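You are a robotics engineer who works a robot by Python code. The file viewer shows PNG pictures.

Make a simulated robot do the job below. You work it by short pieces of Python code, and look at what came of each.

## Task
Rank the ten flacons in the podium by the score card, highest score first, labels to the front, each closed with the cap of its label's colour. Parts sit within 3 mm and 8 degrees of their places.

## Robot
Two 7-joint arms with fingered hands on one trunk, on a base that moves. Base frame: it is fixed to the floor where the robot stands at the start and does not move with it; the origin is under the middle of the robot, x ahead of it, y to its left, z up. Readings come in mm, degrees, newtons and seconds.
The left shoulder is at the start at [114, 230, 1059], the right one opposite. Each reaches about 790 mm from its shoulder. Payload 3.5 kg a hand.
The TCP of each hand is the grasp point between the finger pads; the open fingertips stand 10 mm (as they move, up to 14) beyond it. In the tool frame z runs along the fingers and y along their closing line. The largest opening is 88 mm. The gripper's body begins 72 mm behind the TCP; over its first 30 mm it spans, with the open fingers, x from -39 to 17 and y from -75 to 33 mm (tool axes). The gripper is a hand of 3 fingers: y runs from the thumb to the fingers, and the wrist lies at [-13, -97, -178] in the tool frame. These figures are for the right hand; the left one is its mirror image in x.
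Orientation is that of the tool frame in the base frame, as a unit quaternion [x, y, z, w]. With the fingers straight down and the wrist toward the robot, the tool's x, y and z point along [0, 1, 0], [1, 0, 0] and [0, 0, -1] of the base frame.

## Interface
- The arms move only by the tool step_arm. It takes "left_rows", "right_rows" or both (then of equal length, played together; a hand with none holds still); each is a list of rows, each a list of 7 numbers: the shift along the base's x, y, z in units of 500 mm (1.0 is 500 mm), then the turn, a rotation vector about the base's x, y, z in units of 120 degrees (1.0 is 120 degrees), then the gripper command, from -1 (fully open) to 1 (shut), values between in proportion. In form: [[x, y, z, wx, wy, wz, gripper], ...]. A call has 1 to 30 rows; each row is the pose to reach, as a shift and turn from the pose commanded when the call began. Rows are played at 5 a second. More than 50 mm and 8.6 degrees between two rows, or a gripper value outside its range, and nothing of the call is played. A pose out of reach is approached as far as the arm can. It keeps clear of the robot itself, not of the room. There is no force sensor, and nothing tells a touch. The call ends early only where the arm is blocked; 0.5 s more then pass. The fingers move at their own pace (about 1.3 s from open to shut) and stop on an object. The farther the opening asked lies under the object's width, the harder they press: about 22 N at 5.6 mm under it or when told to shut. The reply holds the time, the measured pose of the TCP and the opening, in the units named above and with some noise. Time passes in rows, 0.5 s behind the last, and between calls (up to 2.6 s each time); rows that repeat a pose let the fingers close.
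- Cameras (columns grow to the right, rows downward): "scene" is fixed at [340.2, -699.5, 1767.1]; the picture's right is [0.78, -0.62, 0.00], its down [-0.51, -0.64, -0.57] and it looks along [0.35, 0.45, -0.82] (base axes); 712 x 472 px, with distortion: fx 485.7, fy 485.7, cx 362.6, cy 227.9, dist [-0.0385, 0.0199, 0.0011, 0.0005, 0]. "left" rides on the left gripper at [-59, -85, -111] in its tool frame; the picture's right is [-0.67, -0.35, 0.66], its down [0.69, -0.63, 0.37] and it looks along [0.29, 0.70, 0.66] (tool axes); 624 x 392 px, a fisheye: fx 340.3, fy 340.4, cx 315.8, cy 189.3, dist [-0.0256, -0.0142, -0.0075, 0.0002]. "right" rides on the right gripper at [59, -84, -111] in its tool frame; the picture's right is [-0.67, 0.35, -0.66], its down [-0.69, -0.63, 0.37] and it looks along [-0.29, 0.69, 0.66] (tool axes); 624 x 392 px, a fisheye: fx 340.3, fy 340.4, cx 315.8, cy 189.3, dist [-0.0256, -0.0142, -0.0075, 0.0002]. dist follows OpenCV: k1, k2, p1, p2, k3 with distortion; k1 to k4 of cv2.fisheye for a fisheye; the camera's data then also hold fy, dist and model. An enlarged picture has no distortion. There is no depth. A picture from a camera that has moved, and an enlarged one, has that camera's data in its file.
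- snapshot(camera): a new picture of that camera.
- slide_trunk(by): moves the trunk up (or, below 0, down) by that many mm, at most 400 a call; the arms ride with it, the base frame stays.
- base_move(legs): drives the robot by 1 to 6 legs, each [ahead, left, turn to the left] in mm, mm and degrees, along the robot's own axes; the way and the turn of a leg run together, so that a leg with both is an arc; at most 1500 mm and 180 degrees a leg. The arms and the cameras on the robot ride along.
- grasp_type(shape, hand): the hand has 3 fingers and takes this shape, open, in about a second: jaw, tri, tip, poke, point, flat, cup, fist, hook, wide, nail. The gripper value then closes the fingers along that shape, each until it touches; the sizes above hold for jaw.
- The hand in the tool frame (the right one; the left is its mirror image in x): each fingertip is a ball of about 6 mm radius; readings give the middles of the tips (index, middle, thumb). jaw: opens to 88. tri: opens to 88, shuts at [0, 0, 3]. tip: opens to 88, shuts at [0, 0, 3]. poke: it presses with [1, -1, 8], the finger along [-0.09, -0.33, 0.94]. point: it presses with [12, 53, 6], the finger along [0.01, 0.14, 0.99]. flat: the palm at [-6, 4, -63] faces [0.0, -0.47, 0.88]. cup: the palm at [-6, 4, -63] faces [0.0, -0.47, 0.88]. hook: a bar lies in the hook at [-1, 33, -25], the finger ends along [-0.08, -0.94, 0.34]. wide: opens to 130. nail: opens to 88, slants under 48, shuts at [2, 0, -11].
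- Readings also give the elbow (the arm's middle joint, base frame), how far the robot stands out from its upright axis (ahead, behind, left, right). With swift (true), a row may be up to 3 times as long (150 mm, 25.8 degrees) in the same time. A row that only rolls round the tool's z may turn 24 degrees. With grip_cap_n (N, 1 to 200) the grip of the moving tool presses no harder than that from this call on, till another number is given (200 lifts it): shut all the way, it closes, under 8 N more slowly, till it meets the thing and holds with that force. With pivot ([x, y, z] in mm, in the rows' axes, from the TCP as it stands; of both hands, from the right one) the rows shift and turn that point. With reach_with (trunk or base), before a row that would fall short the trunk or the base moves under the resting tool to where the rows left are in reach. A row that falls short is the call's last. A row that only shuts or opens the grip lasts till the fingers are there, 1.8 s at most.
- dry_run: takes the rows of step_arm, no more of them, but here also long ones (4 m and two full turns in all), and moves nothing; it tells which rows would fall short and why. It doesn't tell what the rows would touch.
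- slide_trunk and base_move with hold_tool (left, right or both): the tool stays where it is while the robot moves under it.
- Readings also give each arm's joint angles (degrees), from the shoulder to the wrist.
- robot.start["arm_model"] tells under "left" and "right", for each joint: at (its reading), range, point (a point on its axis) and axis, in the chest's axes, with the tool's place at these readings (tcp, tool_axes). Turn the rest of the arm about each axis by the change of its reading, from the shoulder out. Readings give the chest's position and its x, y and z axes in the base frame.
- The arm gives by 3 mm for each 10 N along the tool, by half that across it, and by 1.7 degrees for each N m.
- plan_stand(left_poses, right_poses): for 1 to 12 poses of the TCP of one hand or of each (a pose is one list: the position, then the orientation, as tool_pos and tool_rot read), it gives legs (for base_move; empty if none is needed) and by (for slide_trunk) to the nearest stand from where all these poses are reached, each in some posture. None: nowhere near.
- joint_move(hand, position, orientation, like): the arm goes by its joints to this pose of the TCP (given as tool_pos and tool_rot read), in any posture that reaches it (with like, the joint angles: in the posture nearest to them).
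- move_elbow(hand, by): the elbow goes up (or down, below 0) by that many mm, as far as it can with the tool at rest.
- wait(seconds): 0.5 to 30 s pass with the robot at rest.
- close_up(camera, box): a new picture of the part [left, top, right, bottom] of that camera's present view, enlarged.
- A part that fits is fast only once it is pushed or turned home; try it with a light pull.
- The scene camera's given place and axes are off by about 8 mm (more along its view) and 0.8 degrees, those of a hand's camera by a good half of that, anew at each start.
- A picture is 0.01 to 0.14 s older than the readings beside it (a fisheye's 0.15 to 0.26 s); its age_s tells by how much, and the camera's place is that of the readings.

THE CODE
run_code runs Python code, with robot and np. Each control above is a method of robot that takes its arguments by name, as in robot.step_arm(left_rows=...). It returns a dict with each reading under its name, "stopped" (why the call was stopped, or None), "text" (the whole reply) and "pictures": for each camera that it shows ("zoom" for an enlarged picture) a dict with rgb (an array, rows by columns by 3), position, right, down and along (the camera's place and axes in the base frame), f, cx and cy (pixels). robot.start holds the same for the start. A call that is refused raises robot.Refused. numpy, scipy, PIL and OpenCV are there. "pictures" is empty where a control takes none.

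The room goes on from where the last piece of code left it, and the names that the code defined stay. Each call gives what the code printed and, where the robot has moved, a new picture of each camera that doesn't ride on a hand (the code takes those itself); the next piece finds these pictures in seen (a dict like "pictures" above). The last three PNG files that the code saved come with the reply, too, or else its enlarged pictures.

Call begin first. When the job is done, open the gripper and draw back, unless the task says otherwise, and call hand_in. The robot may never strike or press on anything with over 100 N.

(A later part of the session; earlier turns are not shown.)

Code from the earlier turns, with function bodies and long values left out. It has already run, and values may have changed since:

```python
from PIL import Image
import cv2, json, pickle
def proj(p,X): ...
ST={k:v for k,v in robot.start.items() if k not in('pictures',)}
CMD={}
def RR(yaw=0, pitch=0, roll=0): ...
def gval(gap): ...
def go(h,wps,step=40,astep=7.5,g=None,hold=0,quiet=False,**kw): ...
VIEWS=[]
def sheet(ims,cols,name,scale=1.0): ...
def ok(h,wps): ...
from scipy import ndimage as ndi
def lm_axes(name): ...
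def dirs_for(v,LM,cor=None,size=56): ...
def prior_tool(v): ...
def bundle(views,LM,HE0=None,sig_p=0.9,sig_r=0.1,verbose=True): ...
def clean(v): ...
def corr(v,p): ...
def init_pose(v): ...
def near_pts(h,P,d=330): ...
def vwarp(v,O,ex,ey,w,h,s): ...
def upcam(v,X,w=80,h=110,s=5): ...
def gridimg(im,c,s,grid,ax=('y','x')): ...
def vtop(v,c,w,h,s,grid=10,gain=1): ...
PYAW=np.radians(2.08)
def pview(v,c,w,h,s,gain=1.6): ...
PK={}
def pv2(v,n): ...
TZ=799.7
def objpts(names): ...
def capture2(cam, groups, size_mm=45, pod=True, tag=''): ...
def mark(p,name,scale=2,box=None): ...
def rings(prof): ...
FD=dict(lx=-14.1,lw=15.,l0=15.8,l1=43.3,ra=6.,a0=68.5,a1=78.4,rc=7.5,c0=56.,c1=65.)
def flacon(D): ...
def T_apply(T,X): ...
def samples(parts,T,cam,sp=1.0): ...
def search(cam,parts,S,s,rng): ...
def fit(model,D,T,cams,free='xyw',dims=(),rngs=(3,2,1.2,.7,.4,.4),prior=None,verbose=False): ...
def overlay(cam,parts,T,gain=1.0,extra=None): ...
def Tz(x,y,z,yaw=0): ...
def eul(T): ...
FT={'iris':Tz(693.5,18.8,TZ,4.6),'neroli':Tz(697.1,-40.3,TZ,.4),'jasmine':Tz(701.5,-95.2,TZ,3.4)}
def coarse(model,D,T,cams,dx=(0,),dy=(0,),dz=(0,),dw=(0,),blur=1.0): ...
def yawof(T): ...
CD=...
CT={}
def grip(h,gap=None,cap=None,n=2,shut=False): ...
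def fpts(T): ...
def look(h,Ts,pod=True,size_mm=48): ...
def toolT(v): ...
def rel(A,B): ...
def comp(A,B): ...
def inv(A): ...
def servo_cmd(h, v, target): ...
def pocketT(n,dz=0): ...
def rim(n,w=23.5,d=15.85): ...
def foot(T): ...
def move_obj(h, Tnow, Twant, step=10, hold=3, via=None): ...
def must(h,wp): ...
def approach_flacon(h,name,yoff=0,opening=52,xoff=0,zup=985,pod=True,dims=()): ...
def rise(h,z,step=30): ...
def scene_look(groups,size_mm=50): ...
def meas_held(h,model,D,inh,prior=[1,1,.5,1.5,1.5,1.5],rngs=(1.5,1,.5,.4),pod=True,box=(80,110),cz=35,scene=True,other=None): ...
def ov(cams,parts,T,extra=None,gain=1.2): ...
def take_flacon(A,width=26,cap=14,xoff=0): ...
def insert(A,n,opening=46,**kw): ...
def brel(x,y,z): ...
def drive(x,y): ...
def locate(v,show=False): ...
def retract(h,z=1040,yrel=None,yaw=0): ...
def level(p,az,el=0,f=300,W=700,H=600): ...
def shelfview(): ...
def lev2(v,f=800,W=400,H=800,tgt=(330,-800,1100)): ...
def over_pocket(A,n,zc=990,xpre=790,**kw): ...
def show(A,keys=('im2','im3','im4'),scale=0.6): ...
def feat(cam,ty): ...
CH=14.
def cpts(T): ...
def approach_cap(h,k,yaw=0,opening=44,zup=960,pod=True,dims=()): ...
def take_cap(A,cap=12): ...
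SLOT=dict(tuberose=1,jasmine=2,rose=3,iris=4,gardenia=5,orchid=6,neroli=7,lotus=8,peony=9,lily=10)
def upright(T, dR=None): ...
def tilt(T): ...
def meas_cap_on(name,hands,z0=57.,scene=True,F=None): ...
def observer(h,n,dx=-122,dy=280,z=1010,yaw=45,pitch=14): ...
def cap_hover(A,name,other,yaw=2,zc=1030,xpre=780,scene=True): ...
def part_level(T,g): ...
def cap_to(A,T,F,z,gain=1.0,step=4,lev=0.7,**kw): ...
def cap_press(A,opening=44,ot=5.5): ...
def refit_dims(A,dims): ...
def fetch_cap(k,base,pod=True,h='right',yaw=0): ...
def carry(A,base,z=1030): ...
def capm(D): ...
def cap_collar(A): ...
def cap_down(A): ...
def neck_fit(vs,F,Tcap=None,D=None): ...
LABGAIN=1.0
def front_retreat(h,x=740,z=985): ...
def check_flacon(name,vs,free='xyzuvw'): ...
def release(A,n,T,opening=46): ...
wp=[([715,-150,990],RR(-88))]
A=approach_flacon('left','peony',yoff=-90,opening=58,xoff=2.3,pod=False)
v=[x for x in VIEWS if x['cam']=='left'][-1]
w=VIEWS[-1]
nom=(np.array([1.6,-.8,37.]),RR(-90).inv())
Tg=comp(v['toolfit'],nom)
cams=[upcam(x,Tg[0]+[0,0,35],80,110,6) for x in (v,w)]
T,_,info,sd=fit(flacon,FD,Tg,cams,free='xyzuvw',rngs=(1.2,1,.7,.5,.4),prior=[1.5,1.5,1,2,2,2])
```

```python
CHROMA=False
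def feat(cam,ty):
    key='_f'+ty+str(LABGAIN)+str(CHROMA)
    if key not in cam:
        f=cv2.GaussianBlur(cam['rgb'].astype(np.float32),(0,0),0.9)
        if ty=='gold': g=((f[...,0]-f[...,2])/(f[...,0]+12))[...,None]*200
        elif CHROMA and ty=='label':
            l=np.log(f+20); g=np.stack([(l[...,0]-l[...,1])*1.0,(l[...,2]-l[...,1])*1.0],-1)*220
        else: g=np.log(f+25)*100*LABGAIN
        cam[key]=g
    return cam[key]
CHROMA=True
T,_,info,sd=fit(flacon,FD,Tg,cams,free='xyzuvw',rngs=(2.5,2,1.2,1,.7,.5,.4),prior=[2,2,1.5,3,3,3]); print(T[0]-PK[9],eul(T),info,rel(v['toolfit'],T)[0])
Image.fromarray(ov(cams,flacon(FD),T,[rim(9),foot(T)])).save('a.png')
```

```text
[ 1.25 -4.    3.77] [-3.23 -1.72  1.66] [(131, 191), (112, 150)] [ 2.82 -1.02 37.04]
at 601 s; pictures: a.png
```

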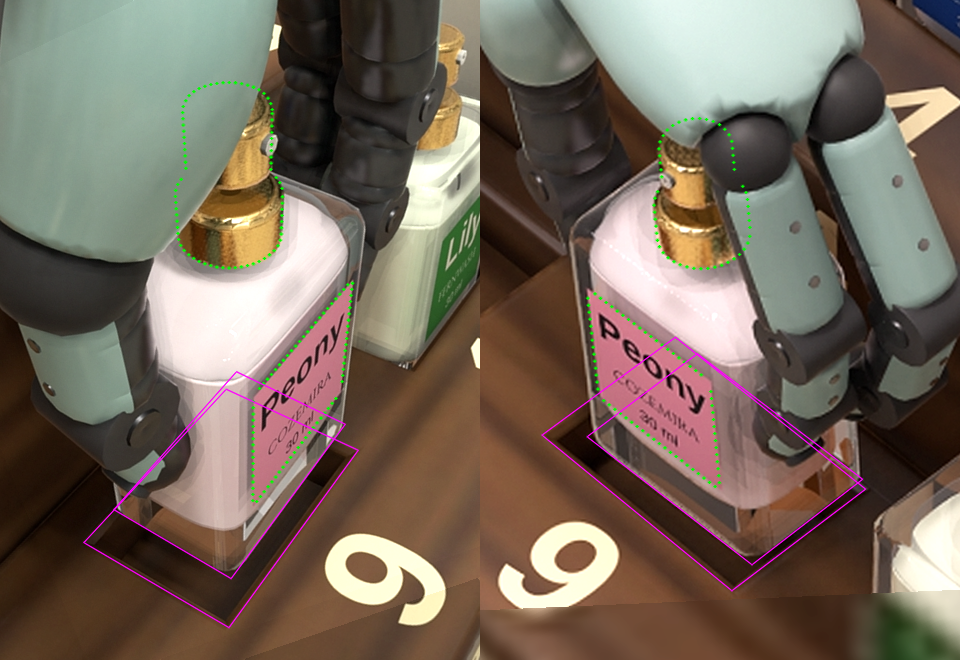

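```python
A['inh']=rel(v['toolfit'],T); n=9
move_obj('left',T,pocketT(n,6),step=4)
for it in range(3):
    T,v,c=meas_held('left',flacon,FD,A['inh']); err=T[0]-PK[n]; er=eul(T)-[0,0,np.degrees(PYAW)]; print('err',err,er)
    if it and np.abs(err[:2]).max()<0.8 and np.abs(er).max()<1.0: break
    move_obj('left',T,pocketT(n,3),step=4)
A['Tn']=T; A['im3']=ov(c,flacon(FD),T,[rim(n),foot(T)]); A.pop('im4',None)
if np.abs(err[:2]).max()<0.8 and err[2]<5: insert(A,9,opening=54)
show(A,('im3','im4'),0.7); CHROMA=False
```

```text
held at [ 841.78 -131.05  841.84] rot [-0.66 -0.15  2.02] [(138, 190), (110, 152)] shift in hand [ 0.01 -0.45  0.02]
err [0.96 0.35 6.41] [-0.66 -0.15 -0.06]
  held at [ 840.96 -131.09  837.51] rot [-0.   -0.06  1.95] [(139, 191), (107, 151)] shift in hand [ 0.06 -0.64  0.02]
err [0.14 0.31 2.08] [-0.   -0.06 -0.13]
  held at [ 840.78 -131.46  829.2 ] rot [0.1  0.04 2.05] [(140, 191), (109, 152)] shift in hand [ 0.08 -0.68 -0.13]
err [-0.04 -0.06 -6.23]
  held at [ 840.62 -130.94  821.78] rot [0.45 0.59 2.12] [(137, 191), (108, 152)] shift in hand [-0.45 -0.16 -0.01]
err [ -0.2    0.46 -13.65]
left gap 53.8 tips [[-5.3, 32.0, 3.8], [10.1, 33.3, 3.2], [-0.4, -33.7, 3.1]] pos-cmd [ 1.1  1.9 -2.1] 
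PLACED peony [ -0.09   0.57 -13.42] [-0.13  0.16  1.8 ] [(149, 167)]
at 609 s; pictures: scene, a.png
```

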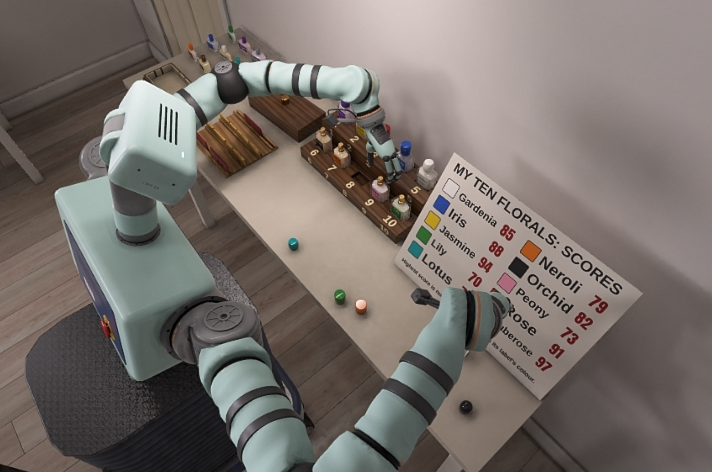

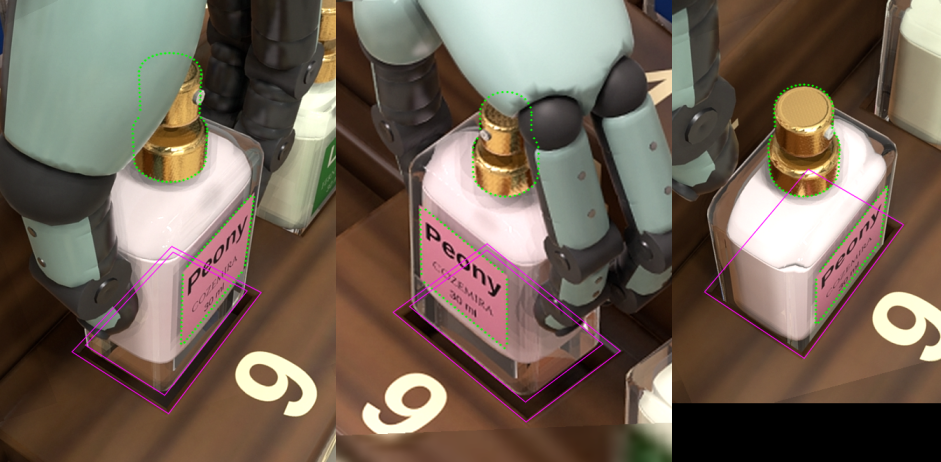

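```python
front_retreat('left')
wp=[(brel(490,190,1040),RR(-70))]; must('left',wp); go('left',wp); print(ST['left_elbow'])
drive(185,-120)
GH=40.
A=approach_flacon('right','lotus',pod=False,opening=46,dims=('rc','ra','a1')); print(ST['right_elbow']); show(A,('im',),0.9)
```

```text
left at [ 725.2   86.7 1039. ] err [ 2.4 -0.6 -1. ] rot err [-0.51  0.26  0.15] gap 54.1 j [113.0, 88.0, -71.5, 108.6, 149.0, -78.2, -0.4]
[494.4, 376.9, 1152.0]
base [ 185.7 -119.8   -0.1] meas-cmd [array([ 1.77,  2.16, -1.3 ]), array([2.  , 1.81, 2.7 ])]
right at [ 725.1 -524.   902.7] err [-0.28  0.54 -2.3 ] rot err [ 0.15  0.18 -0.23] gap 44.7 j [80.9, 106.6, -68.2, 109.3, 107.8, -52.2, 30.5]
lotus [ 724.93 -526.34  799.68] yaw 9.4 [(161, 165)] vs survey [-0.45 -1.79 -0.02] {'rc': 7.15, 'ra': 5.57, 'a1': 78.93}
[356.6, -637.3, 1124.4]
at 617 s; pictures: scene, a.png
```

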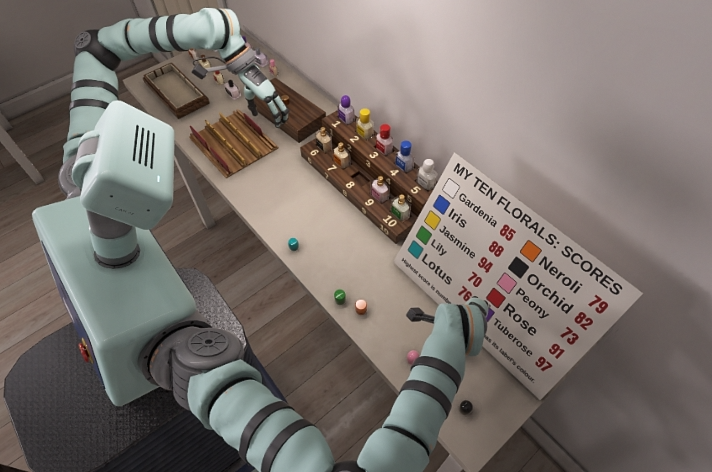

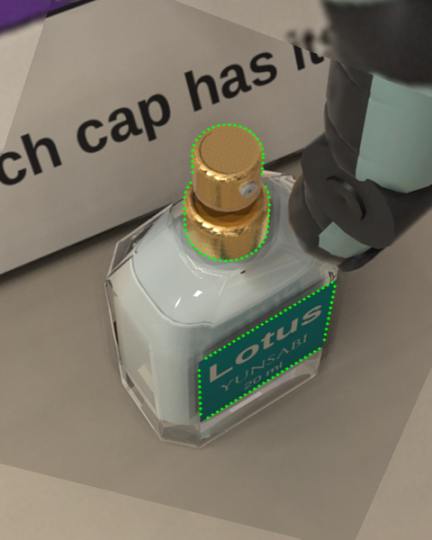

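```python
FD_BIG=dict(FD); FD_SLIM=dict(FD,rc=7.12,ra=5.52,a1=78.8)
FD.update(FD_SLIM)
def set_down(A,xy,model,D,opening,z_in,yaw=0):
    h=A['h']; Rg=RR(yaw); P=np.r_[xy,TZ]-Rg.apply(A['inh'][0])
    wp=[([P[0],P[1],965],Rg,35),(P+[0,0,8],Rg,20)]; must(h,wp+[(P-[0,0,3],Rg)]); go(h,wp,hold=3)
    v=look(h,[]); dz=v['toolfit'][0][2]-(TZ+z_in); print('gap to the table',dz)
    p=CMD[h][0]; go(h,[(p+[0,0,-dz-1.2],None,3)],hold=3,quiet=True)
    v=look(h,[]); print('after',v['toolfit'][0][2]-(TZ+z_in)); Tg=comp(v['toolfit'],A['inh'])
    grip(h,gap=opening,n=3); p=CMD[h][0]; go(h,[(p+[0,0,20],None,10),(p+[0,0,68 if model is flacon else 45],None,20)],hold=3,quiet=True)
    T0=Tz(Tg[0][0],Tg[0][1],TZ,yawof(Tg)); v=look(h,[fpts(T0) if model is flacon else cpts(T0)]); c=upcam(v,T0[0]+[0,0,42 if model is flacon else 13],70,100 if model is flacon else 70,6)
    T1=coarse(model,D,T0,[c],np.arange(-3,3.1,.75),np.arange(-3,3.1,.75))
    T,_,info,sd=fit(model,D,T1,[c],free='xyw' if model is flacon else 'xy',rngs=(1.5,1,.5,.4)); print('set down',T[0],yawof(T),info)
    A['im4']=overlay(c,model(D),T,1.2); return T
take_flacon(A); rise('right',965)
FT['lotus']=set_down(A,(700,-225),flacon,FD,46,GH,yaw=1); show(A,('im2','im4'),0.7)
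```

```text
right gap 36.2 tips [[5.2, 22.6, 3.0], [-9.1, 22.6, 2.7], [0.4, -24.0, 2.6]] pos-cmd [ 0.38  1.37 -1.3 ] 
right gap 22.0 tips [[4.7, 16.3, 3.3], [-9.8, 15.5, 3.0], [0.0, -17.7, 2.2]] pos-cmd [ 0.38  1.47 -1.4 ] 
  held at [ 725.18 -527.53  820.87] rot [0.22 0.24 8.7 ] [(101, 194)] shift in hand [-1.14 -0.1   0.87]
in hand [ 0.09 -1.15 39.13] gap 21.8
right at [ 700.8 -223.8  844.5] err [-0.35  1.27 -2.33] rot err [ 0.24  0.08 -0.03] gap 20.1 j [97.6, 60.8, -78.8, 126.4, 81.4, -96.4, 121.1]
gap to the table 4.720732232869523
after -0.14243782416269823
right gap 44.7 tips [[5.0, 28.6, 3.7], [-10.5, 29.1, 4.7], [0.2, -30.1, 3.2]] pos-cmd [-0.35  1.57 -0.31] 
set down [ 699.17 -224.16  799.7 ] 0.9367574310907453 [(162, 162)]
at 633 s; pictures: scene, a.png
```

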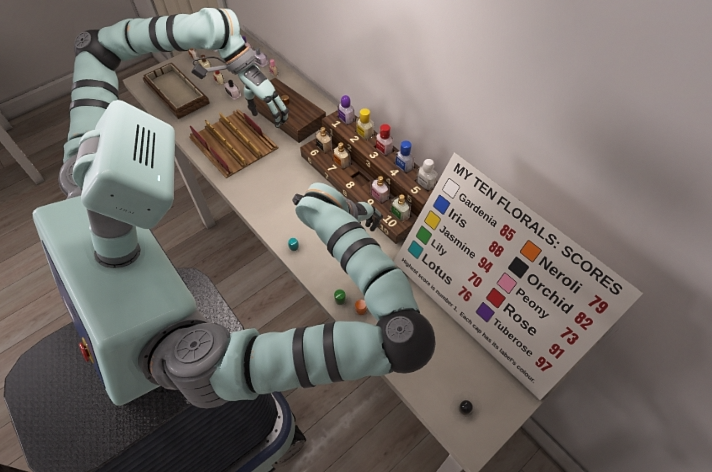

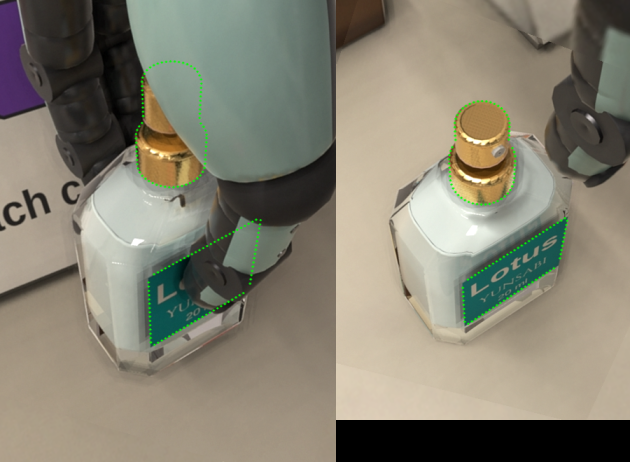

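```python
CD['dome'].update(r=12.3,h=28.4)
wp=[(brel(490,330,1060),RR(-55))]; must('left',wp); go('left',wp); print(ST['left_elbow'])
rise('right',970)
wp=[([690,-440,970],RR(0))]; must('right',wp); go('right',wp)
A=approach_cap('right','pink',pod=False,opening=42); print(ST['right_elbow'])
ok_=np.linalg.norm(A['T'][0]-CT['pink'][0])<5
if ok_:
    take_cap(A); A['inh']=(np.array([-2,-.3,14.]),A['Rg'].inv()); rise('right',965)
    wp=[([700,-400,965],RR(0))]; must('right',wp); go('right',wp)
    CT['pink']=set_down(A,(690,-125),capm,A['D'],42,CH)
show(A,('im','im2','im4'),0.7)
```

```text
left at [ 675.8  209.7 1058.2] err [ 0.1 -0.4 -1.8] rot err [0.11 0.03 0.02] gap 54.1 j [109.2, 104.3, -69.7, 102.5, 154.4, -87.5, -2.3]
[368.4, 391.5, 1146.9]
right at [ 690.8 -438.   968.7] err [ 0.8  2.  -1.3] rot err [0.32 0.16 0.  ] gap 44.6 j [94.6, 104.9, -64.2, 125.2, 104.7, -76.8, 71.9]
right at [ 636.3 -484.   855.4] err [ 0.61  1.19 -2.3 ] rot err [0.24 0.08 0.  ] gap 42.0 j [79.1, 116.9, -76.7, 135.7, 76.3, -48.2, 70.7]
pink [ 637.28 -484.49  799.7 ] [(81, 94)] vs survey [1.58 2.7  0.  ] {}
[308.1, -637.3, 1138.1]
right gap 32.8 tips [[5.0, 22.0, 3.4], [-8.7, 21.4, 3.3], [-0.2, -21.7, 2.1]] pos-cmd [-1.63 -0.35 -1.85] 
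right gap 18.2 tips [[5.3, 15.4, 2.8], [-10.0, 15.0, 2.7], [0.3, -14.1, 1.8]] pos-cmd [-1.53 -0.25 -1.55] 
  held at [ 637.44 -485.28  825.68] rot [-1.75 -0.15  0.18] [(73, 97)] shift in hand [ 1.19  0.4  -0.08]
in hand [-1.6   1.19 14.09] gap 18.3
right at [ 700.5 -398.9  963.2] err [ 0.5  1.1 -1.8] rot err [-0.16 -0.    0.16] gap 18.2 j [94.3, 96.9, -61.9, 126.3, 101.9, -83.4, 82.3]
right at [ 689.6 -121.6  819.9] err [-0.7  1.4 -1.8] rot err [0.32 0.   0.  ] gap 17.9 j [102.5, 39.9, -85.2, 115.6, 82.1, -102.0, 135.0]
  (few numerals: ['T8', 'T9'])
gap to the table 5.94273726646918
  (few numerals: ['T8', 'T9'])
after 0.8000851389932677
right gap 41.5 tips [[4.8, 26.5, 3.3], [-9.4, 25.8, 2.4], [-0.5, -28.4, 2.4]] pos-cmd [ 0.    0.7  -1.46] 
set down [ 690.62 -124.86  799.7 ] 0.0476382269954565 [(86, 94)]
at 657 s; pictures: scene, a.png
```

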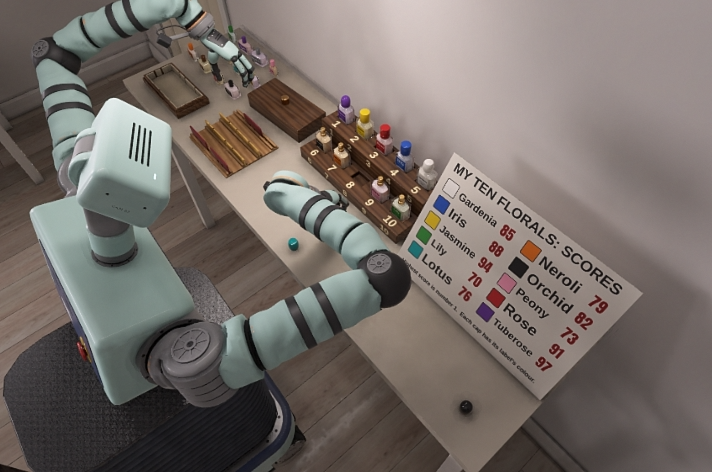

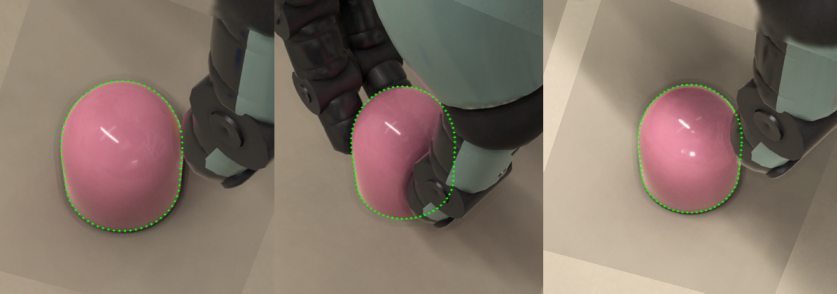

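```python
rise('right',970)
wp=[([700,-400,970],RR(0)),([680,-570,970],RR(0))]; must('right',wp); go('right',wp)
A=approach_cap('right','black',pod=False,opening=42); print(ST['right_elbow'])
ok_=np.linalg.norm(A['T'][0]-CT['black'][0])<6
if ok_:
    take_cap(A); A['inh']=(np.array([-2,-.3,14.]),A['Rg'].inv()); rise('right',965)
    wp=[([690,-560,965],RR(0)),([710,-400,965],RR(0)),([710,-200,965],RR(0))]; must('right',wp); go('right',wp)
    CT['black']=set_down(A,(695,-40),capm,A['D'],42,CH)
show(A,('im','im2','im4'),0.7)
```

```text
right at [ 680.4 -570.2  968.2] err [ 0.4 -0.2 -1.8] rot err [0.49 0.16 0.  ] gap 41.5 j [86.6, 118.7, -67.7, 111.7, 115.9, -61.0, 36.1]
right at [ 649.2 -622.7  857.3] err [ 1.31  0.39 -0.4 ] rot err [0.32 0.16 0.  ] gap 41.5 j [79.6, 121.7, -85.8, 112.0, 107.7, -33.3, 19.0]
black [ 649.2  -621.79  799.7 ] [(87, 94)] vs survey [1.31 3.3  0.  ] {}
[285.9, -635.1, 1147.8]
right gap 32.7 tips [[6.0, 21.7, 2.6], [-9.6, 21.6, 3.3], [0.1, -22.2, 2.4]] pos-cmd [ 0.28 -0.91 -0.92] 
right gap 17.0 tips [[5.0, 13.3, 3.2], [-9.2, 12.6, 2.5], [-0.4, -15.1, 1.7]] pos-cmd [ 0.28 -0.91 -0.82] 
  held at [ 647.45 -623.11  825.03] rot [-2.68  1.27  0.02] [(65, 98)] shift in hand [-0.31 -0.72 -0.27]
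in hand [-2.72 -0.31 14.27] gap 16.8
right at [ 706.8 -199.7  963.3] err [-3.2  0.3 -1.7] rot err [ 0.08  0.08 -0.08] gap 15.6 j [113.4, 59.9, -73.0, 119.7, 104.1, -105.1, 119.4]
right at [694.1 -38.  819.9] err [-1.2  0.  -1.8] rot err [ 0.08 -0.08  0.  ] gap 15.5 j [109.4, 24.7, -86.9, 100.9, 86.5, -101.4, 136.3]
gap to the table 5.757325556794285
  (few numerals: ['T7', 'F3'])
after 0.5781130441322375
right gap 40.2 tips [[4.4, 27.1, 2.8], [-9.3, 26.6, 4.1], [0.5, -27.1, 1.4]] pos-cmd [ 0.3  -0.4  -0.84] 
set down [694.6  -40.26 799.7 ] 0.07376465232623222 [(70, 94)]
at 681 s; pictures: scene, a.png
```

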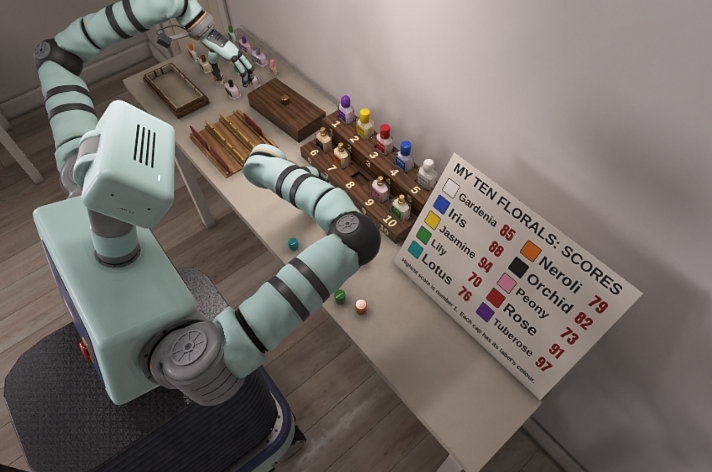

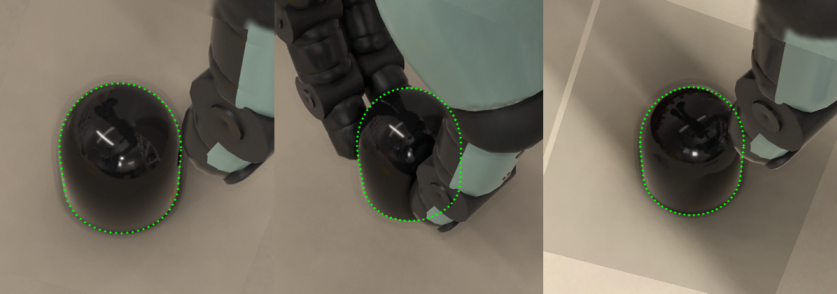

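```python
rise('right',980)
wp=[([720,-250,1000],RR(0)),([700,-540,1010],RR(0))]; must('right',wp); go('right',wp)
drive(230,-102)
wp=[([720,50,1010],RR(-80)),([705,-150,990],RR(-89))]; must('left',wp); go('left',wp); print(ST['left_elbow'])
GH=36.
A=approach_flacon('left','lotus',yoff=-90,opening=58,xoff=2.3,pod=True); print(ST['left_elbow'])
CHROMA=True
if A['info'][0][0]>130:
    take_flacon(A,width=41,xoff=2.3); rise('left',965)
    print(over_pocket(A,8,zc=950,xpre=750)); print(ST['left_elbow'])
show(A,('im','im2','im3'),0.7)
```

```text
right at [ 699.6 -539.2 1008.5] err [-0.4  0.8 -1.5] rot err [0.08 0.08 0.  ] gap 40.3 j [89.5, 112.8, -59.4, 109.8, 117.7, -74.2, 46.2]
base [ 229.9 -101.6   -0.3] meas-cmd [array([-2.55,  1.21, -2.  ]), array([-0.43,  1.09, -1.9 ])]
left at [ 704.4 -152.7  991.5] err [-0.6 -2.7  1.5] rot err [-0.11 -0.    0.15] gap 54.1 j [116.4, 48.0, -73.2, 99.2, 133.6, -67.7, 5.5]
[623.3, 215.0, 1144.4]
left at [ 695.8 -226.4  903.5] err [-1.07 -2.2  -1.5 ] rot err [0.   0.   0.21] gap 58.3 j [112.5, 34.1, -79.3, 94.5, 118.5, -56.8, 8.8]
  (few numerals: ['T10', 'F10'])
lotus [ 699.13 -224.09  799.44] yaw 1.1 [(162, 165)] vs survey [-0.04  0.08 -0.26] {}
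[648.0, 155.4, 1100.6]
left gap 50.5 tips [[-4.6, 31.1, 3.4], [9.5, 31.0, 3.6], [0.0, -31.8, 3.1]] pos-cmd [ 0.37 -0.43 -0.66] 
left gap 36.1 tips [[-5.0, 23.0, 2.7], [9.8, 23.3, 3.4], [-0.2, -25.5, 2.0]] pos-cmd [ 0.37 -0.43 -0.96] 
  held at [ 697.58 -222.71  820.58] rot [ 0.22 -0.44  0.04] [(142, 187)] shift in hand [-1.85  1.45 -0.04]
in hand [ 0.48 -1.48 36.03] gap 35.5
left at [838.5 -58.4 887.3] err [0.51 0.35 1.71] rot err [-0.11  0.03  0.02] gap 35.4 j [99.9, 47.1, -71.4, 74.1, 137.7, -74.1, -23.1]
  held at [837.8  -56.48 849.81] rot [-0.01  1.48  2.14] [(124, 189), (108, 148)] shift in hand [-1.04 -0.22 -0.25]
  held at [837.35 -58.48 837.78] rot [-0.06  0.03  2.04] [(128, 190), (109, 149)] shift in hand [-0.31  0.34  0.33]
err [-0.78 -1.09  2.23] [-0.06  0.03 -0.04]
  held at [838.46 -56.99 838.25] rot [-0.24  0.14  1.94] [(135, 190), (112, 150)] shift in hand [-0.07 -0.19  0.03]
err [0.33 0.41 2.7 ] [-0.24  0.14 -0.14]
True
[630.7, 240.1, 1050.9]
at 707 s; pictures: scene, a.png
```

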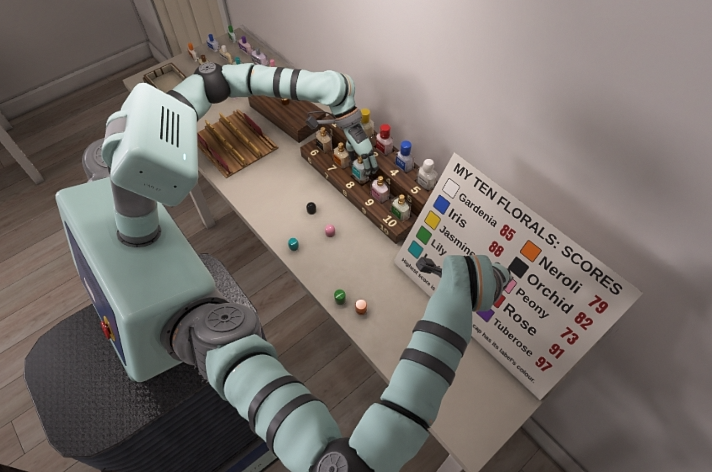

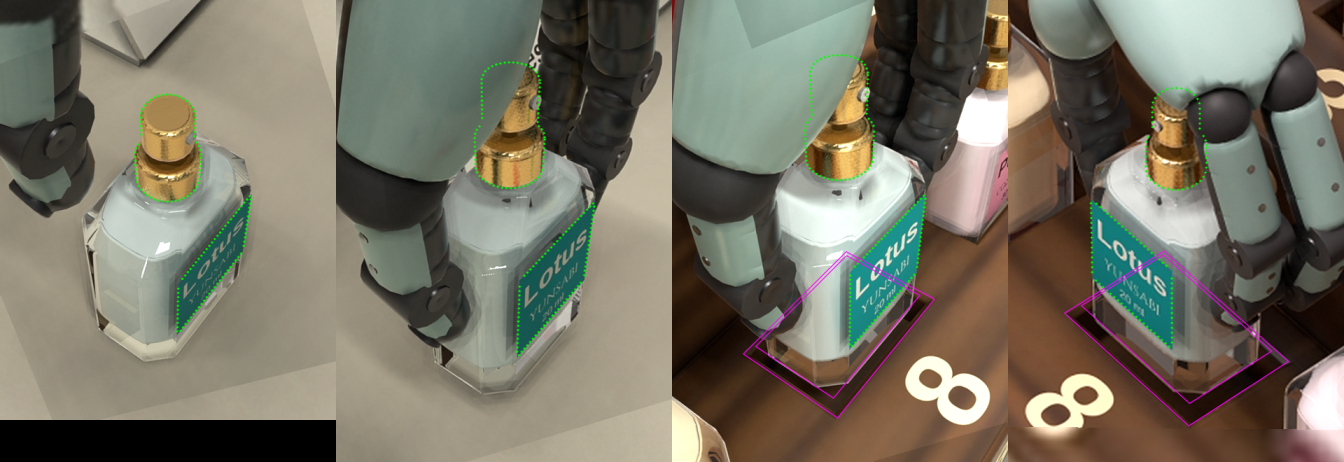

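```python
insert(A,8,opening=53); CHROMA=False
front_retreat('left',x=700,z=990)
wp=[([700,60,990],RR(-88))]; must('left',wp); go('left',wp)
wp=[([710,-400,1000],RR(25,5)),([715,-290,985],RR(35,10))]; must('right',wp); go('right',wp,hold=2)
names=['orchid','neroli','lotus','peony','lily']
vr=look('right',[pocketT(SLOT[k],-13.7) for k in names]); w=scene_look([fpts(pocketT(SLOT[k],-13.7)) for k in names],50)
ims=[]; NECK={}
for k in names:
    FD.update(FD_SLIM if k=='lotus' else FD_BIG); CHROMA=(k=='peony')
    ims.append(check_flacon(k,[vr,w])); F2,_=neck_fit([vr,w],FT[k]); FT[k]=F2
CHROMA=False
sheet(ims,3,'a.png',0.55)
```

```text
held at [837.93 -57.25 829.9 ] rot [-0.27  0.01  1.89] [(131, 190), (105, 147)] shift in hand [-0.1  -0.1   0.25]
err [-0.2   0.15 -5.65]
  held at [838.73 -57.14 822.08] rot [ 0.23 -0.28  1.96] [(134, 191), (113, 147)] shift in hand [-0.11  0.18  0.34]
err [  0.6    0.26 -13.47]
left gap 52.7 tips [[-5.1, 31.6, 3.9], [9.9, 31.5, 2.7], [0.3, -32.6, 3.2]] pos-cmd [ 0.69  0.44 -0.04] 
PLACED lotus [ -0.28   1.2  -11.93] [-0.36 -0.13  1.3 ] [(134, 165)]
left at [700.   60.5 991.5] err [0.  0.5 1.5] rot err [-0.11 -0.12 -0.05] gap 53.0 j [102.9, 82.8, -66.0, 111.2, 151.3, -78.8, -14.7]
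right at [ 717.4 -289.1  986.1] err [2.4 0.9 1.1] rot err [-0.16  0.01 -0.25] gap 40.3 j [90.0, 95.6, -53.6, 132.2, 102.8, -60.9, 50.3]
orchid [ -0.45  -0.08 -13.89] [-0.31  0.26  1.96] [(110, 162), (143, 152)]
neck [-0.38 -0.67  0.  ] [(41, 77), (61, 68)] {'rc': 7.68, 'ra': 6.14, 'a1': 79.69, 'c0': 57.33}
neroli [ -0.45   0.14 -13.75] [-0.36  0.28  2.44] [(126, 168), (131, 152)]
neck [-0.19 -0.38  0.  ] [(42, 78), (56, 68)] {'rc': 7.68, 'ra': 6.28, 'a1': 79.5, 'c0': 57.16}
lotus [ -0.02  -0.23 -13.44] [-0.6   0.12  0.78] [(139, 170), (116, 148)]
neck [ 0.01 -0.19  0.  ] [(59, 75), (56, 64)] {'rc': 7.01, 'ra': 5.87, 'a1': 79.36, 'c0': 57.12}
peony [ -0.59   0.39 -13.39] [0.13 0.6  2.85] [(152, 175), (128, 152)]
neck [ 0.05 -0.13  0.  ] [(67, 79), (57, 68)] {'rc': 7.63, 'ra': 6.11, 'a1': 79.52, 'c0': 57.04}
lily [ -0.61   0.25 -13.57] [-0.17  0.19  1.92] [(155, 180), (78, 150)]
neck [0.04 0.01 0.  ] [(69, 77), (47, 67)] {'rc': 7.61, 'ra': 5.97, 'a1': 79.6, 'c0': 56.88}
at 718 s; pictures: scene, a.png
```

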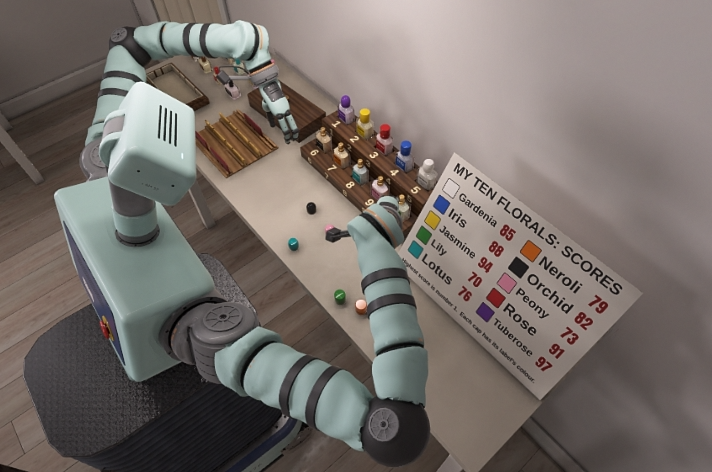

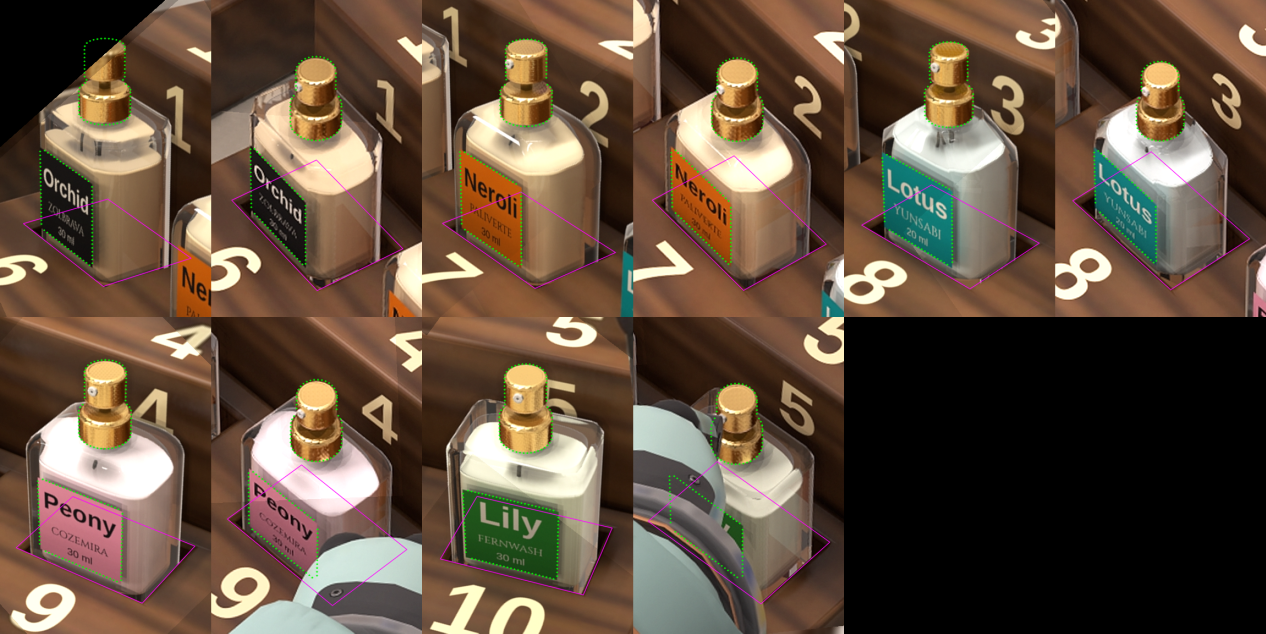

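```python
FD.update(FD_BIG)
def front_observer(n):
    for dx,dy,z,yaw,pit in ((-140,-170,965,27,14),(-130,-180,975,28,10),(-125,-200,985,32,8)):
        wp=[([PK[n][0]+dx,PK[n][1]+dy,z],RR(yaw,pit))]
        if ok('right',wp): go('right',wp,hold=1); return
    raise RuntimeError('no observer pose')
def park_right():
    p=CMD['right'][0]; wp=[([710,min(p[1],-300),1000],RR(15,3)),(brel(480,-420,1010),RR(0))]; must('right',wp); go('right',wp,quiet=True)
def cap_hover(A,name,other,yaw=2,zc=1030,xpre=780,scene=True,move=True):
    h=A['h']; F=FT[name]; Rg=RR(yaw); hov=F[0]+[0,0,87]-Rg.apply(A['inh'][0]); kw=dict(other=other,scene=scene)
    wp=[([xpre,hov[1],zc],Rg,35),([hov[0],hov[1],zc-10],Rg,30),(hov,Rg,15)]; must(h,wp+[(hov-[0,0,38],Rg)]); go(h,wp,hold=3)
    if move: front_observer(SLOT[name])
    T,v,c=meas_held(h,capm,A['D'],A['inh'],prior=[1.5,1.5,1.5,1.5,1.5,1.5],rngs=(2,1.5,1,.5,.4),box=(70,100),cz=-5,**kw); print('cap-flacon',T[0]-F[0],tilt(T))
    A['inh']=rel(v['toolfit'],T); print('in hand',A['inh'][0])
    A['im3']=np.hstack([overlay(dict(x,rgb=overlay(x,flacon(FD),F)),capm(A['D']),T,1.2) for x in c]); A['Tn']=T; A['kw']=kw; A['fl']=name
def nominal(A): A['inh']=(np.array([2.,-.3,14.]),A['Rg'].inv())
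park_right()
A=approach_cap('left','pink',yaw=-88,opening=42); print(ST['left_elbow'])
take_cap(A); nominal(A); rise('left',960)
cap_hover(A,'peony','right',yaw=-88,zc=960,xpre=760); print(ST['left_elbow']); show(A,('im','im2','im3'),0.7)
```

```text
left at [ 690.6 -125.   858.6] err [ 1.98 -0.07  0.9 ] rot err [ 0.11  0.   -0.05] gap 41.8 j [102.4, 50.5, -79.2, 110.4, 112.4, -54.0, 5.8]
pink [ 690.8  -124.66  799.7 ] [(88, 95)] vs survey [0.18 0.2  0.  ] {}
[626.5, 248.9, 1071.2]
left gap 31.7 tips [[-5.5, 22.0, 3.3], [9.2, 21.6, 3.8], [-0.3, -22.7, 2.2]] pos-cmd [-0.02 -0.89  0.1 ] 
left gap 17.2 tips [[-4.3, 13.1, 2.3], [9.7, 13.2, 2.8], [0.5, -15.5, 1.9]] pos-cmd [-0.02 -0.89  0.3 ] 
  held at [ 690.66 -124.69  825.06] rot [-0.84  1.73  0.01] [(74, 98)] shift in hand [0.4  0.43 0.58]
in hand [ 2.42 -0.42 13.42] gap 18.0
left at [ 838.4 -131.1  924.9] err [-0.41  0.51  2.17] rot err [ 0.11  0.   -0.05] gap 16.8 j [106.7, 36.5, -70.7, 65.6, 137.6, -77.5, -17.6]
right at [ 703.3 -302.1  964.5] err [ 2.48 -0.7  -0.5 ] rot err [ 0.16 -0.23 -0.31] gap 40.3 j [96.8, 102.8, -66.0, 141.9, 85.3, -54.5, 66.9]
  held at [ 840.74 -130.41  910.58] rot [0.49 0.97 0.1 ] [(67, 99), (55, 93), (69, 97)] shift in hand [1.01 0.09 0.17]
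cap-flacon [-0.06  0.83 88.85] [ 0.97 -0.48]
in hand [ 3.01 -0.35 13.83]
[646.6, 172.1, 1080.9]
at 735 s; pictures: scene, a.png
```

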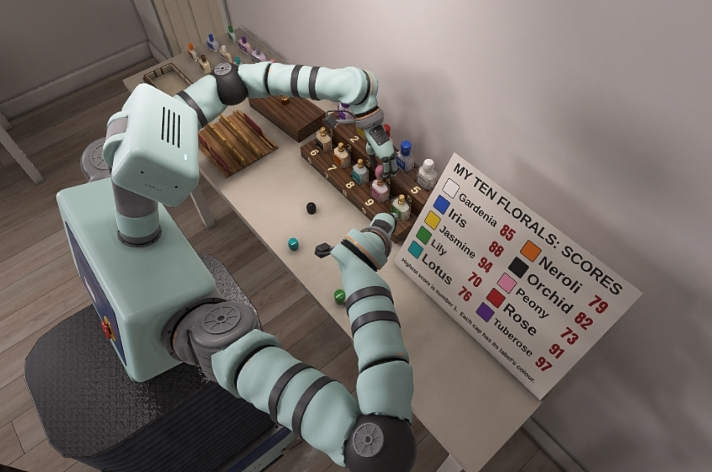

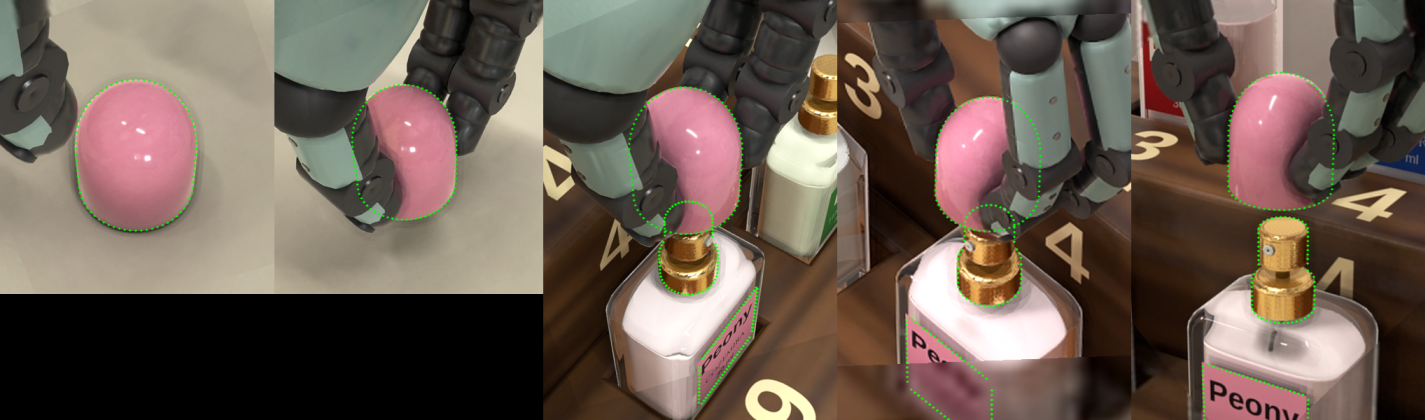

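```python
CHROMA=True
if cap_down(A): cap_press(A,opening=42); show(A,('im5','im6'),0.55)
else: show(A,('im4',),1)
CHROMA=False
```

```text
want 83.0 cap-flacon [ 1.11 -0.64 82.21] tilt [1.07 0.38] tool-cmd [0.1  0.23 0.81] gap 16.4
want 83.0 cap-flacon [ 0.26  0.01 82.02] tilt [0.43 0.44] tool-cmd [-0.1   0.57 -0.23] gap 16.4
want 68.5 cap-flacon [ 1.01  0.81 68.66] tilt [0.35 0.16] tool-cmd [ 0.54  1.07 -0.12] gap 16.2
want 68.0 cap-flacon [ 0.27  0.51 67.96] tilt [ 0.42 -0.11] tool-cmd [ 0.45  1.16 -0.12] gap 16.2
want 68.0 cap-flacon [-0.19 -0.43 67.54] tilt [ 0.14 -0.14] tool-cmd [ 0.28  0.45 -0.58] gap 16.4
want 68.0 cap-flacon [-0.17 -0.42 67.6 ] tilt [ 0.11 -0.27] tool-cmd [ 0.14  0.21 -0.9 ] gap 16.4
want 68.0 cap-flacon [-0.15 -0.49 67.63] tilt [ 0.11 -0.14] tool-cmd [ 0.04 -0.05 -1.29] gap 16.4
want 62.0 cap-flacon [-0.27 -0.24 65.48] tilt [-2.76 -1.83] tool-cmd [-0.5  -0.35  1.64] gap 16.4
caught on the collar
want 68.0 cap-flacon [ 0.17  0.34 66.13] tilt [0.71 0.32] tool-cmd [0.1  0.18 0.24] gap 16.4
want 62.0 cap-flacon [-0.01 -0.09 61.66] tilt [0.83 0.75] tool-cmd [-0.05 -0.06 -0.18] gap 16.4
want 57.6 cap-flacon [-0.3   0.3  57.92] tilt [0.36 0.78] tool-cmd [-0.5   0.41  0.09] gap 16.4
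left gap 14.8 tips [[-3.7, 11.4, 3.2], [10.2, 11.9, 3.2], [-0.4, -15.3, 2.4]] pos-cmd [-0.98  1.1   0.28] 
deflection [ 0.13 -0.9   4.96]
peony cap-F [ 0.34  0.35 58.15] tilt [-0.14 -0.01] [(72, 97), (57, 93)] | label [-0.11  0.19  0.34] yaw 3.1 [(95, 102), (81, 86)]
peony cap-F [ 1.03 -0.01 58.72] tilt [-0.06  0.02] [(72, 97), (57, 93)] | label [ 0.56 -0.01  0.81] yaw 0.3 [(88, 100), (72, 82)]
PULL: cap rose 4.3, flacon rose 4.3
left gap 41.6 tips [[-5.0, 26.8, 2.3], [8.7, 26.2, 2.9], [-1.2, -28.6, 2.6]] pos-cmd [ 1.07 -1.49  1.5 ] 
peony cap-F [ 0.37 -0.46 58.2 ] tilt [ 0.25 -0.07] [(76, 95), (65, 97), (80, 93)] | label [ 0.27 -0.5   0.09] yaw 2.2 [(76, 85), (87, 102), (82, 86)]
at 757 s; pictures: scene, a.png
```

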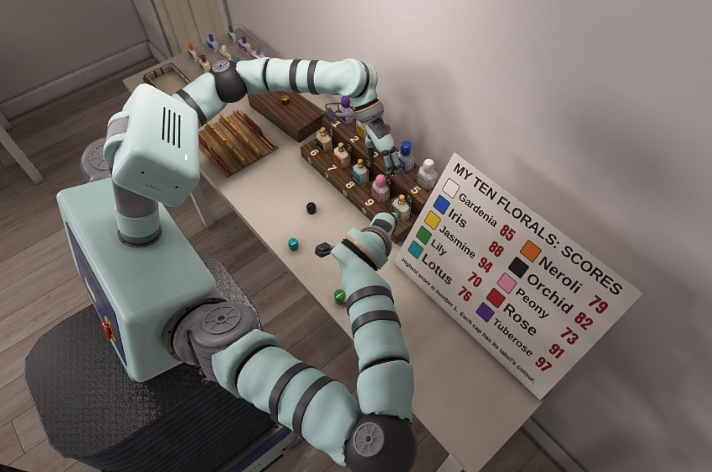

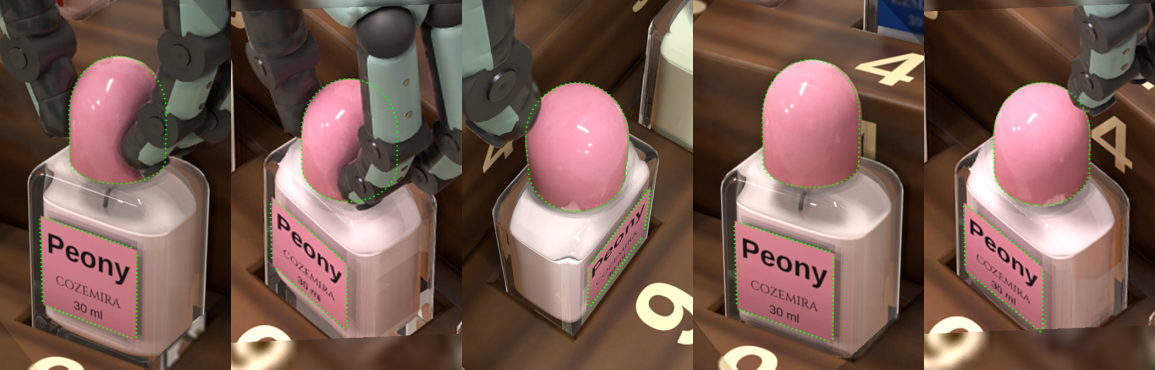

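```python
def left_clear():
    p,R=CMD['left']; wp=[([p[0],p[1],max(p[2],955)],R,20),([750,p[1]+20,985],R,30)]; must('left',wp); go('left',wp,quiet=True)
left_clear()
LABGAIN=1.8
A=approach_cap('left','black',yaw=-88,opening=42); print(ST['left_elbow'])
take_cap(A); A['inh']=(np.array([2.7,-.35,13.8]),A['Rg'].inv()); rise('left',960)
cap_hover(A,'orchid','right',yaw=-88,zc=960,xpre=760); print(ST['left_elbow']); show(A,('im3',),1.1)
```

```text
left at [691.4 -41.8 858.5] err [-1.21 -1.47  0.8 ] rot err [-0.12  0.34  0.29] gap 41.8 j [94.4, 64.6, -74.0, 116.2, 119.4, -57.3, -5.1]
  (few numerals: ['T8', 'T3'])
black [694.77 -40.24 799.7 ] [(73, 95)] vs survey [0.16 0.02 0.  ] {}
[584.7, 319.3, 1065.2]
left gap 31.6 tips [[-5.4, 21.5, 3.1], [8.5, 22.2, 3.8], [-0.3, -22.2, 1.4]] pos-cmd [ 0.16 -0.    0.73] 
left gap 19.2 tips [[-5.3, 15.2, 3.0], [10.0, 14.2, 2.6], [0.5, -14.9, 2.1]] pos-cmd [ 0.16 -0.    0.73] 
  held at [695.03 -40.24 823.93] rot [ 0.29 -2.88 -0.27] [(70, 98)] shift in hand [ 0.9  -1.06 -0.35]
in hand [ 2.86  1.09 14.35] gap 19.2
left at [829.2  90.1 922.4] err [-0.26  0.41 -0.49] rot err [-0.    0.11  0.18] gap 17.4 j [98.3, 66.7, -69.1, 78.2, 151.7, -87.0, -31.7]
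right at [693.2 -77.8 967.2] err [0.44 1.6  2.2 ] rot err [ 0.06 -0.17 -0.32] gap 40.3 j [115.3, 50.8, -72.1, 131.2, 83.8, -94.0, 114.2]
  held at [832.76  90.06 907.94] rot [-1.17 -0.49  0.27] [(67, 98), (37, 94), (73, 97)] shift in hand [ 0.42 -1.41 -0.7 ]
cap-flacon [ 0.62 -0.07 85.85] [-0.49  1.17]
in hand [ 3.06  1.07 14.49]
[582.3, 321.7, 1077.7]
at 772 s; pictures: scene, a.png
```

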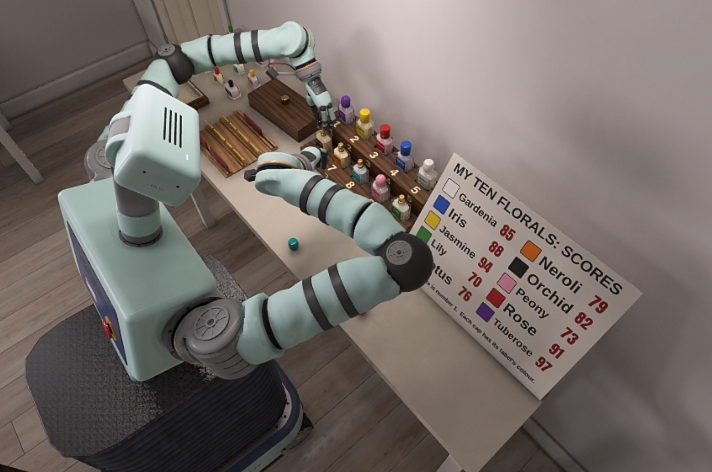

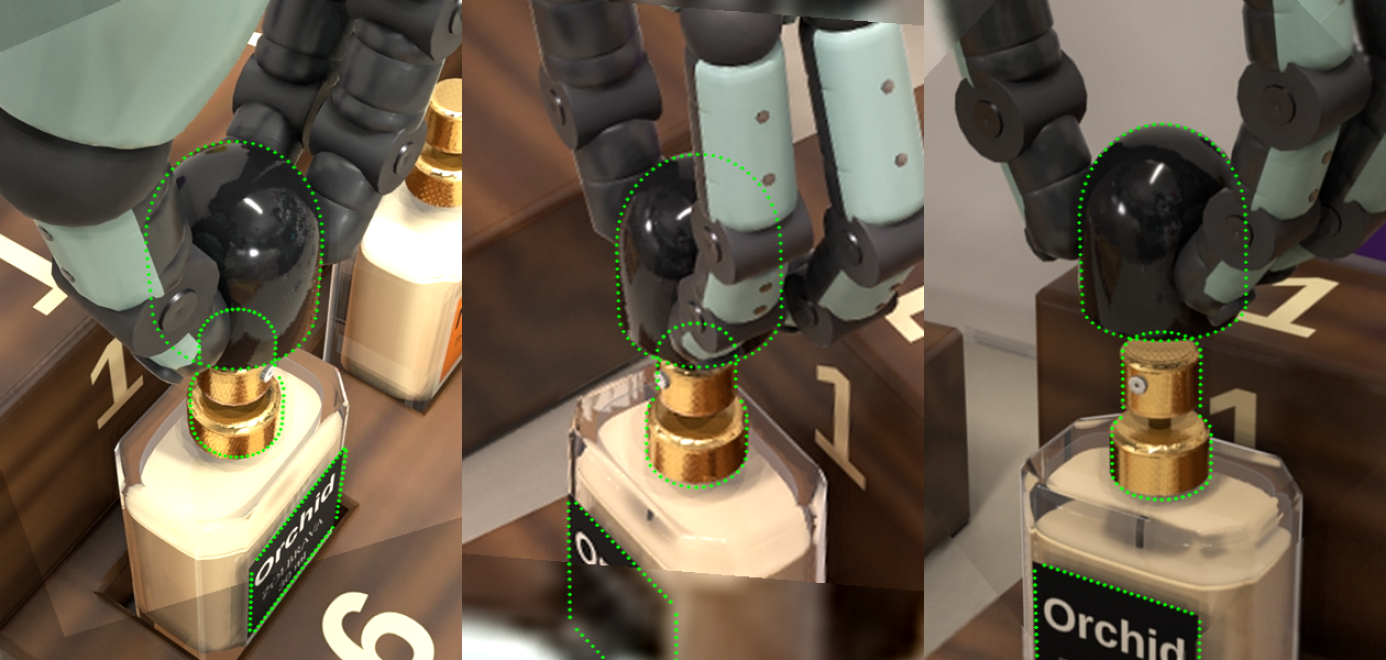

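```python
def refine_neck(A):
    F=FT[A['fl']]; vs=VIEWS[-3:]; cams=[upcam(w,F[0]+[0,0,48],50,80,7) for w in vs]
    for c in cams:
        hull=cv2.convexHull(proj(c,T_apply(A['Tn'],capm(A['D'])[0][1])).astype(np.float32)).astype(np.int32)
        c['mask']=ndi.binary_dilation(cv2.fillPoly(np.zeros(c['ok'].shape,np.uint8),[hull],1)>0,iterations=3)
    F2,_,info,sd=fit(flacon,FD,F,cams,free='xyw',rngs=(1.2,.8,.5,.4),prior=[1,1,1,1,1,2]); print('neck',F2[0]-F[0],info); FT[A['fl']]=F2
refine_neck(A)
if cap_down(A): cap_press(A,opening=42); show(A,('im5','im6'),0.55)
else: show(A,('im4',),1)
```

```text
neck [0.19 0.56 0.  ] [(121, 171), (101, 152), (153, 179)]
want 83.0 cap-flacon [-0.01 -0.3  83.52] tilt [0.61 1.94] tool-cmd [-0.01  1.37  0.51] gap 17.4
want 68.5 cap-flacon [-1.26 -0.19 68.52] tilt [ 0.56 -1.16] tool-cmd [-0.78  0.68 -0.  ] gap 17.0
want 68.0 cap-flacon [-1.41  0.64 67.73] tilt [ 0.61 -1.44] tool-cmd [-1.6   1.03 -0.14] gap 17.1
want 68.0 cap-flacon [-0.43  0.07 68.16] tilt [ 0.45 -0.43] tool-cmd [-1.53  0.97  0.19] gap 17.1
want 62.0 cap-flacon [ 1.39 -0.15 61.71] tilt [ 1.7  -0.56] tool-cmd [ 0.37  0.75 -0.47] gap 19.1
want 57.6 cap-flacon [ 0.31  0.07 58.49] tilt [ 1.68 -0.94] tool-cmd [-0.05  0.7   0.31] gap 18.8
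left gap 17.1 tips [[-5.1, 12.3, 3.6], [10.2, 13.8, 2.8], [0.4, -13.6, 1.8]] pos-cmd [-0.11  1.24  0.31] 
deflection [-0.75 -0.79  4.37]
orchid cap-F [ 1.12 -0.18 58.01] tilt [ 0.36 -0.17] [(78, 97), (62, 94)] | label [ 0.72 -0.18 -0.08] yaw 2.2 [(102, 102), (68, 83)]
orchid cap-F [ 0.86 -0.17 59.75] tilt [-0.02 -0.46] [(76, 97), (60, 94)] | label [0.62 0.04 1.45] yaw 0.1 [(99, 100), (73, 83)]
PULL: cap rose 5.3, flacon rose 5.0
left gap 41.9 tips [[-5.1, 26.4, 3.1], [9.6, 25.7, 3.6], [0.0, -27.7, 3.0]] pos-cmd [ 1.51 -0.05  0.16] 
orchid cap-F [-0.21 -0.02 58.19] tilt [-0.37 -0.26] [(88, 95), (93, 97), (81, 94)] | label [-0.35 -0.16 -0.05] yaw 2.4 [(83, 83), (102, 102), (68, 83)]
at 790 s; pictures: scene, a.png
```

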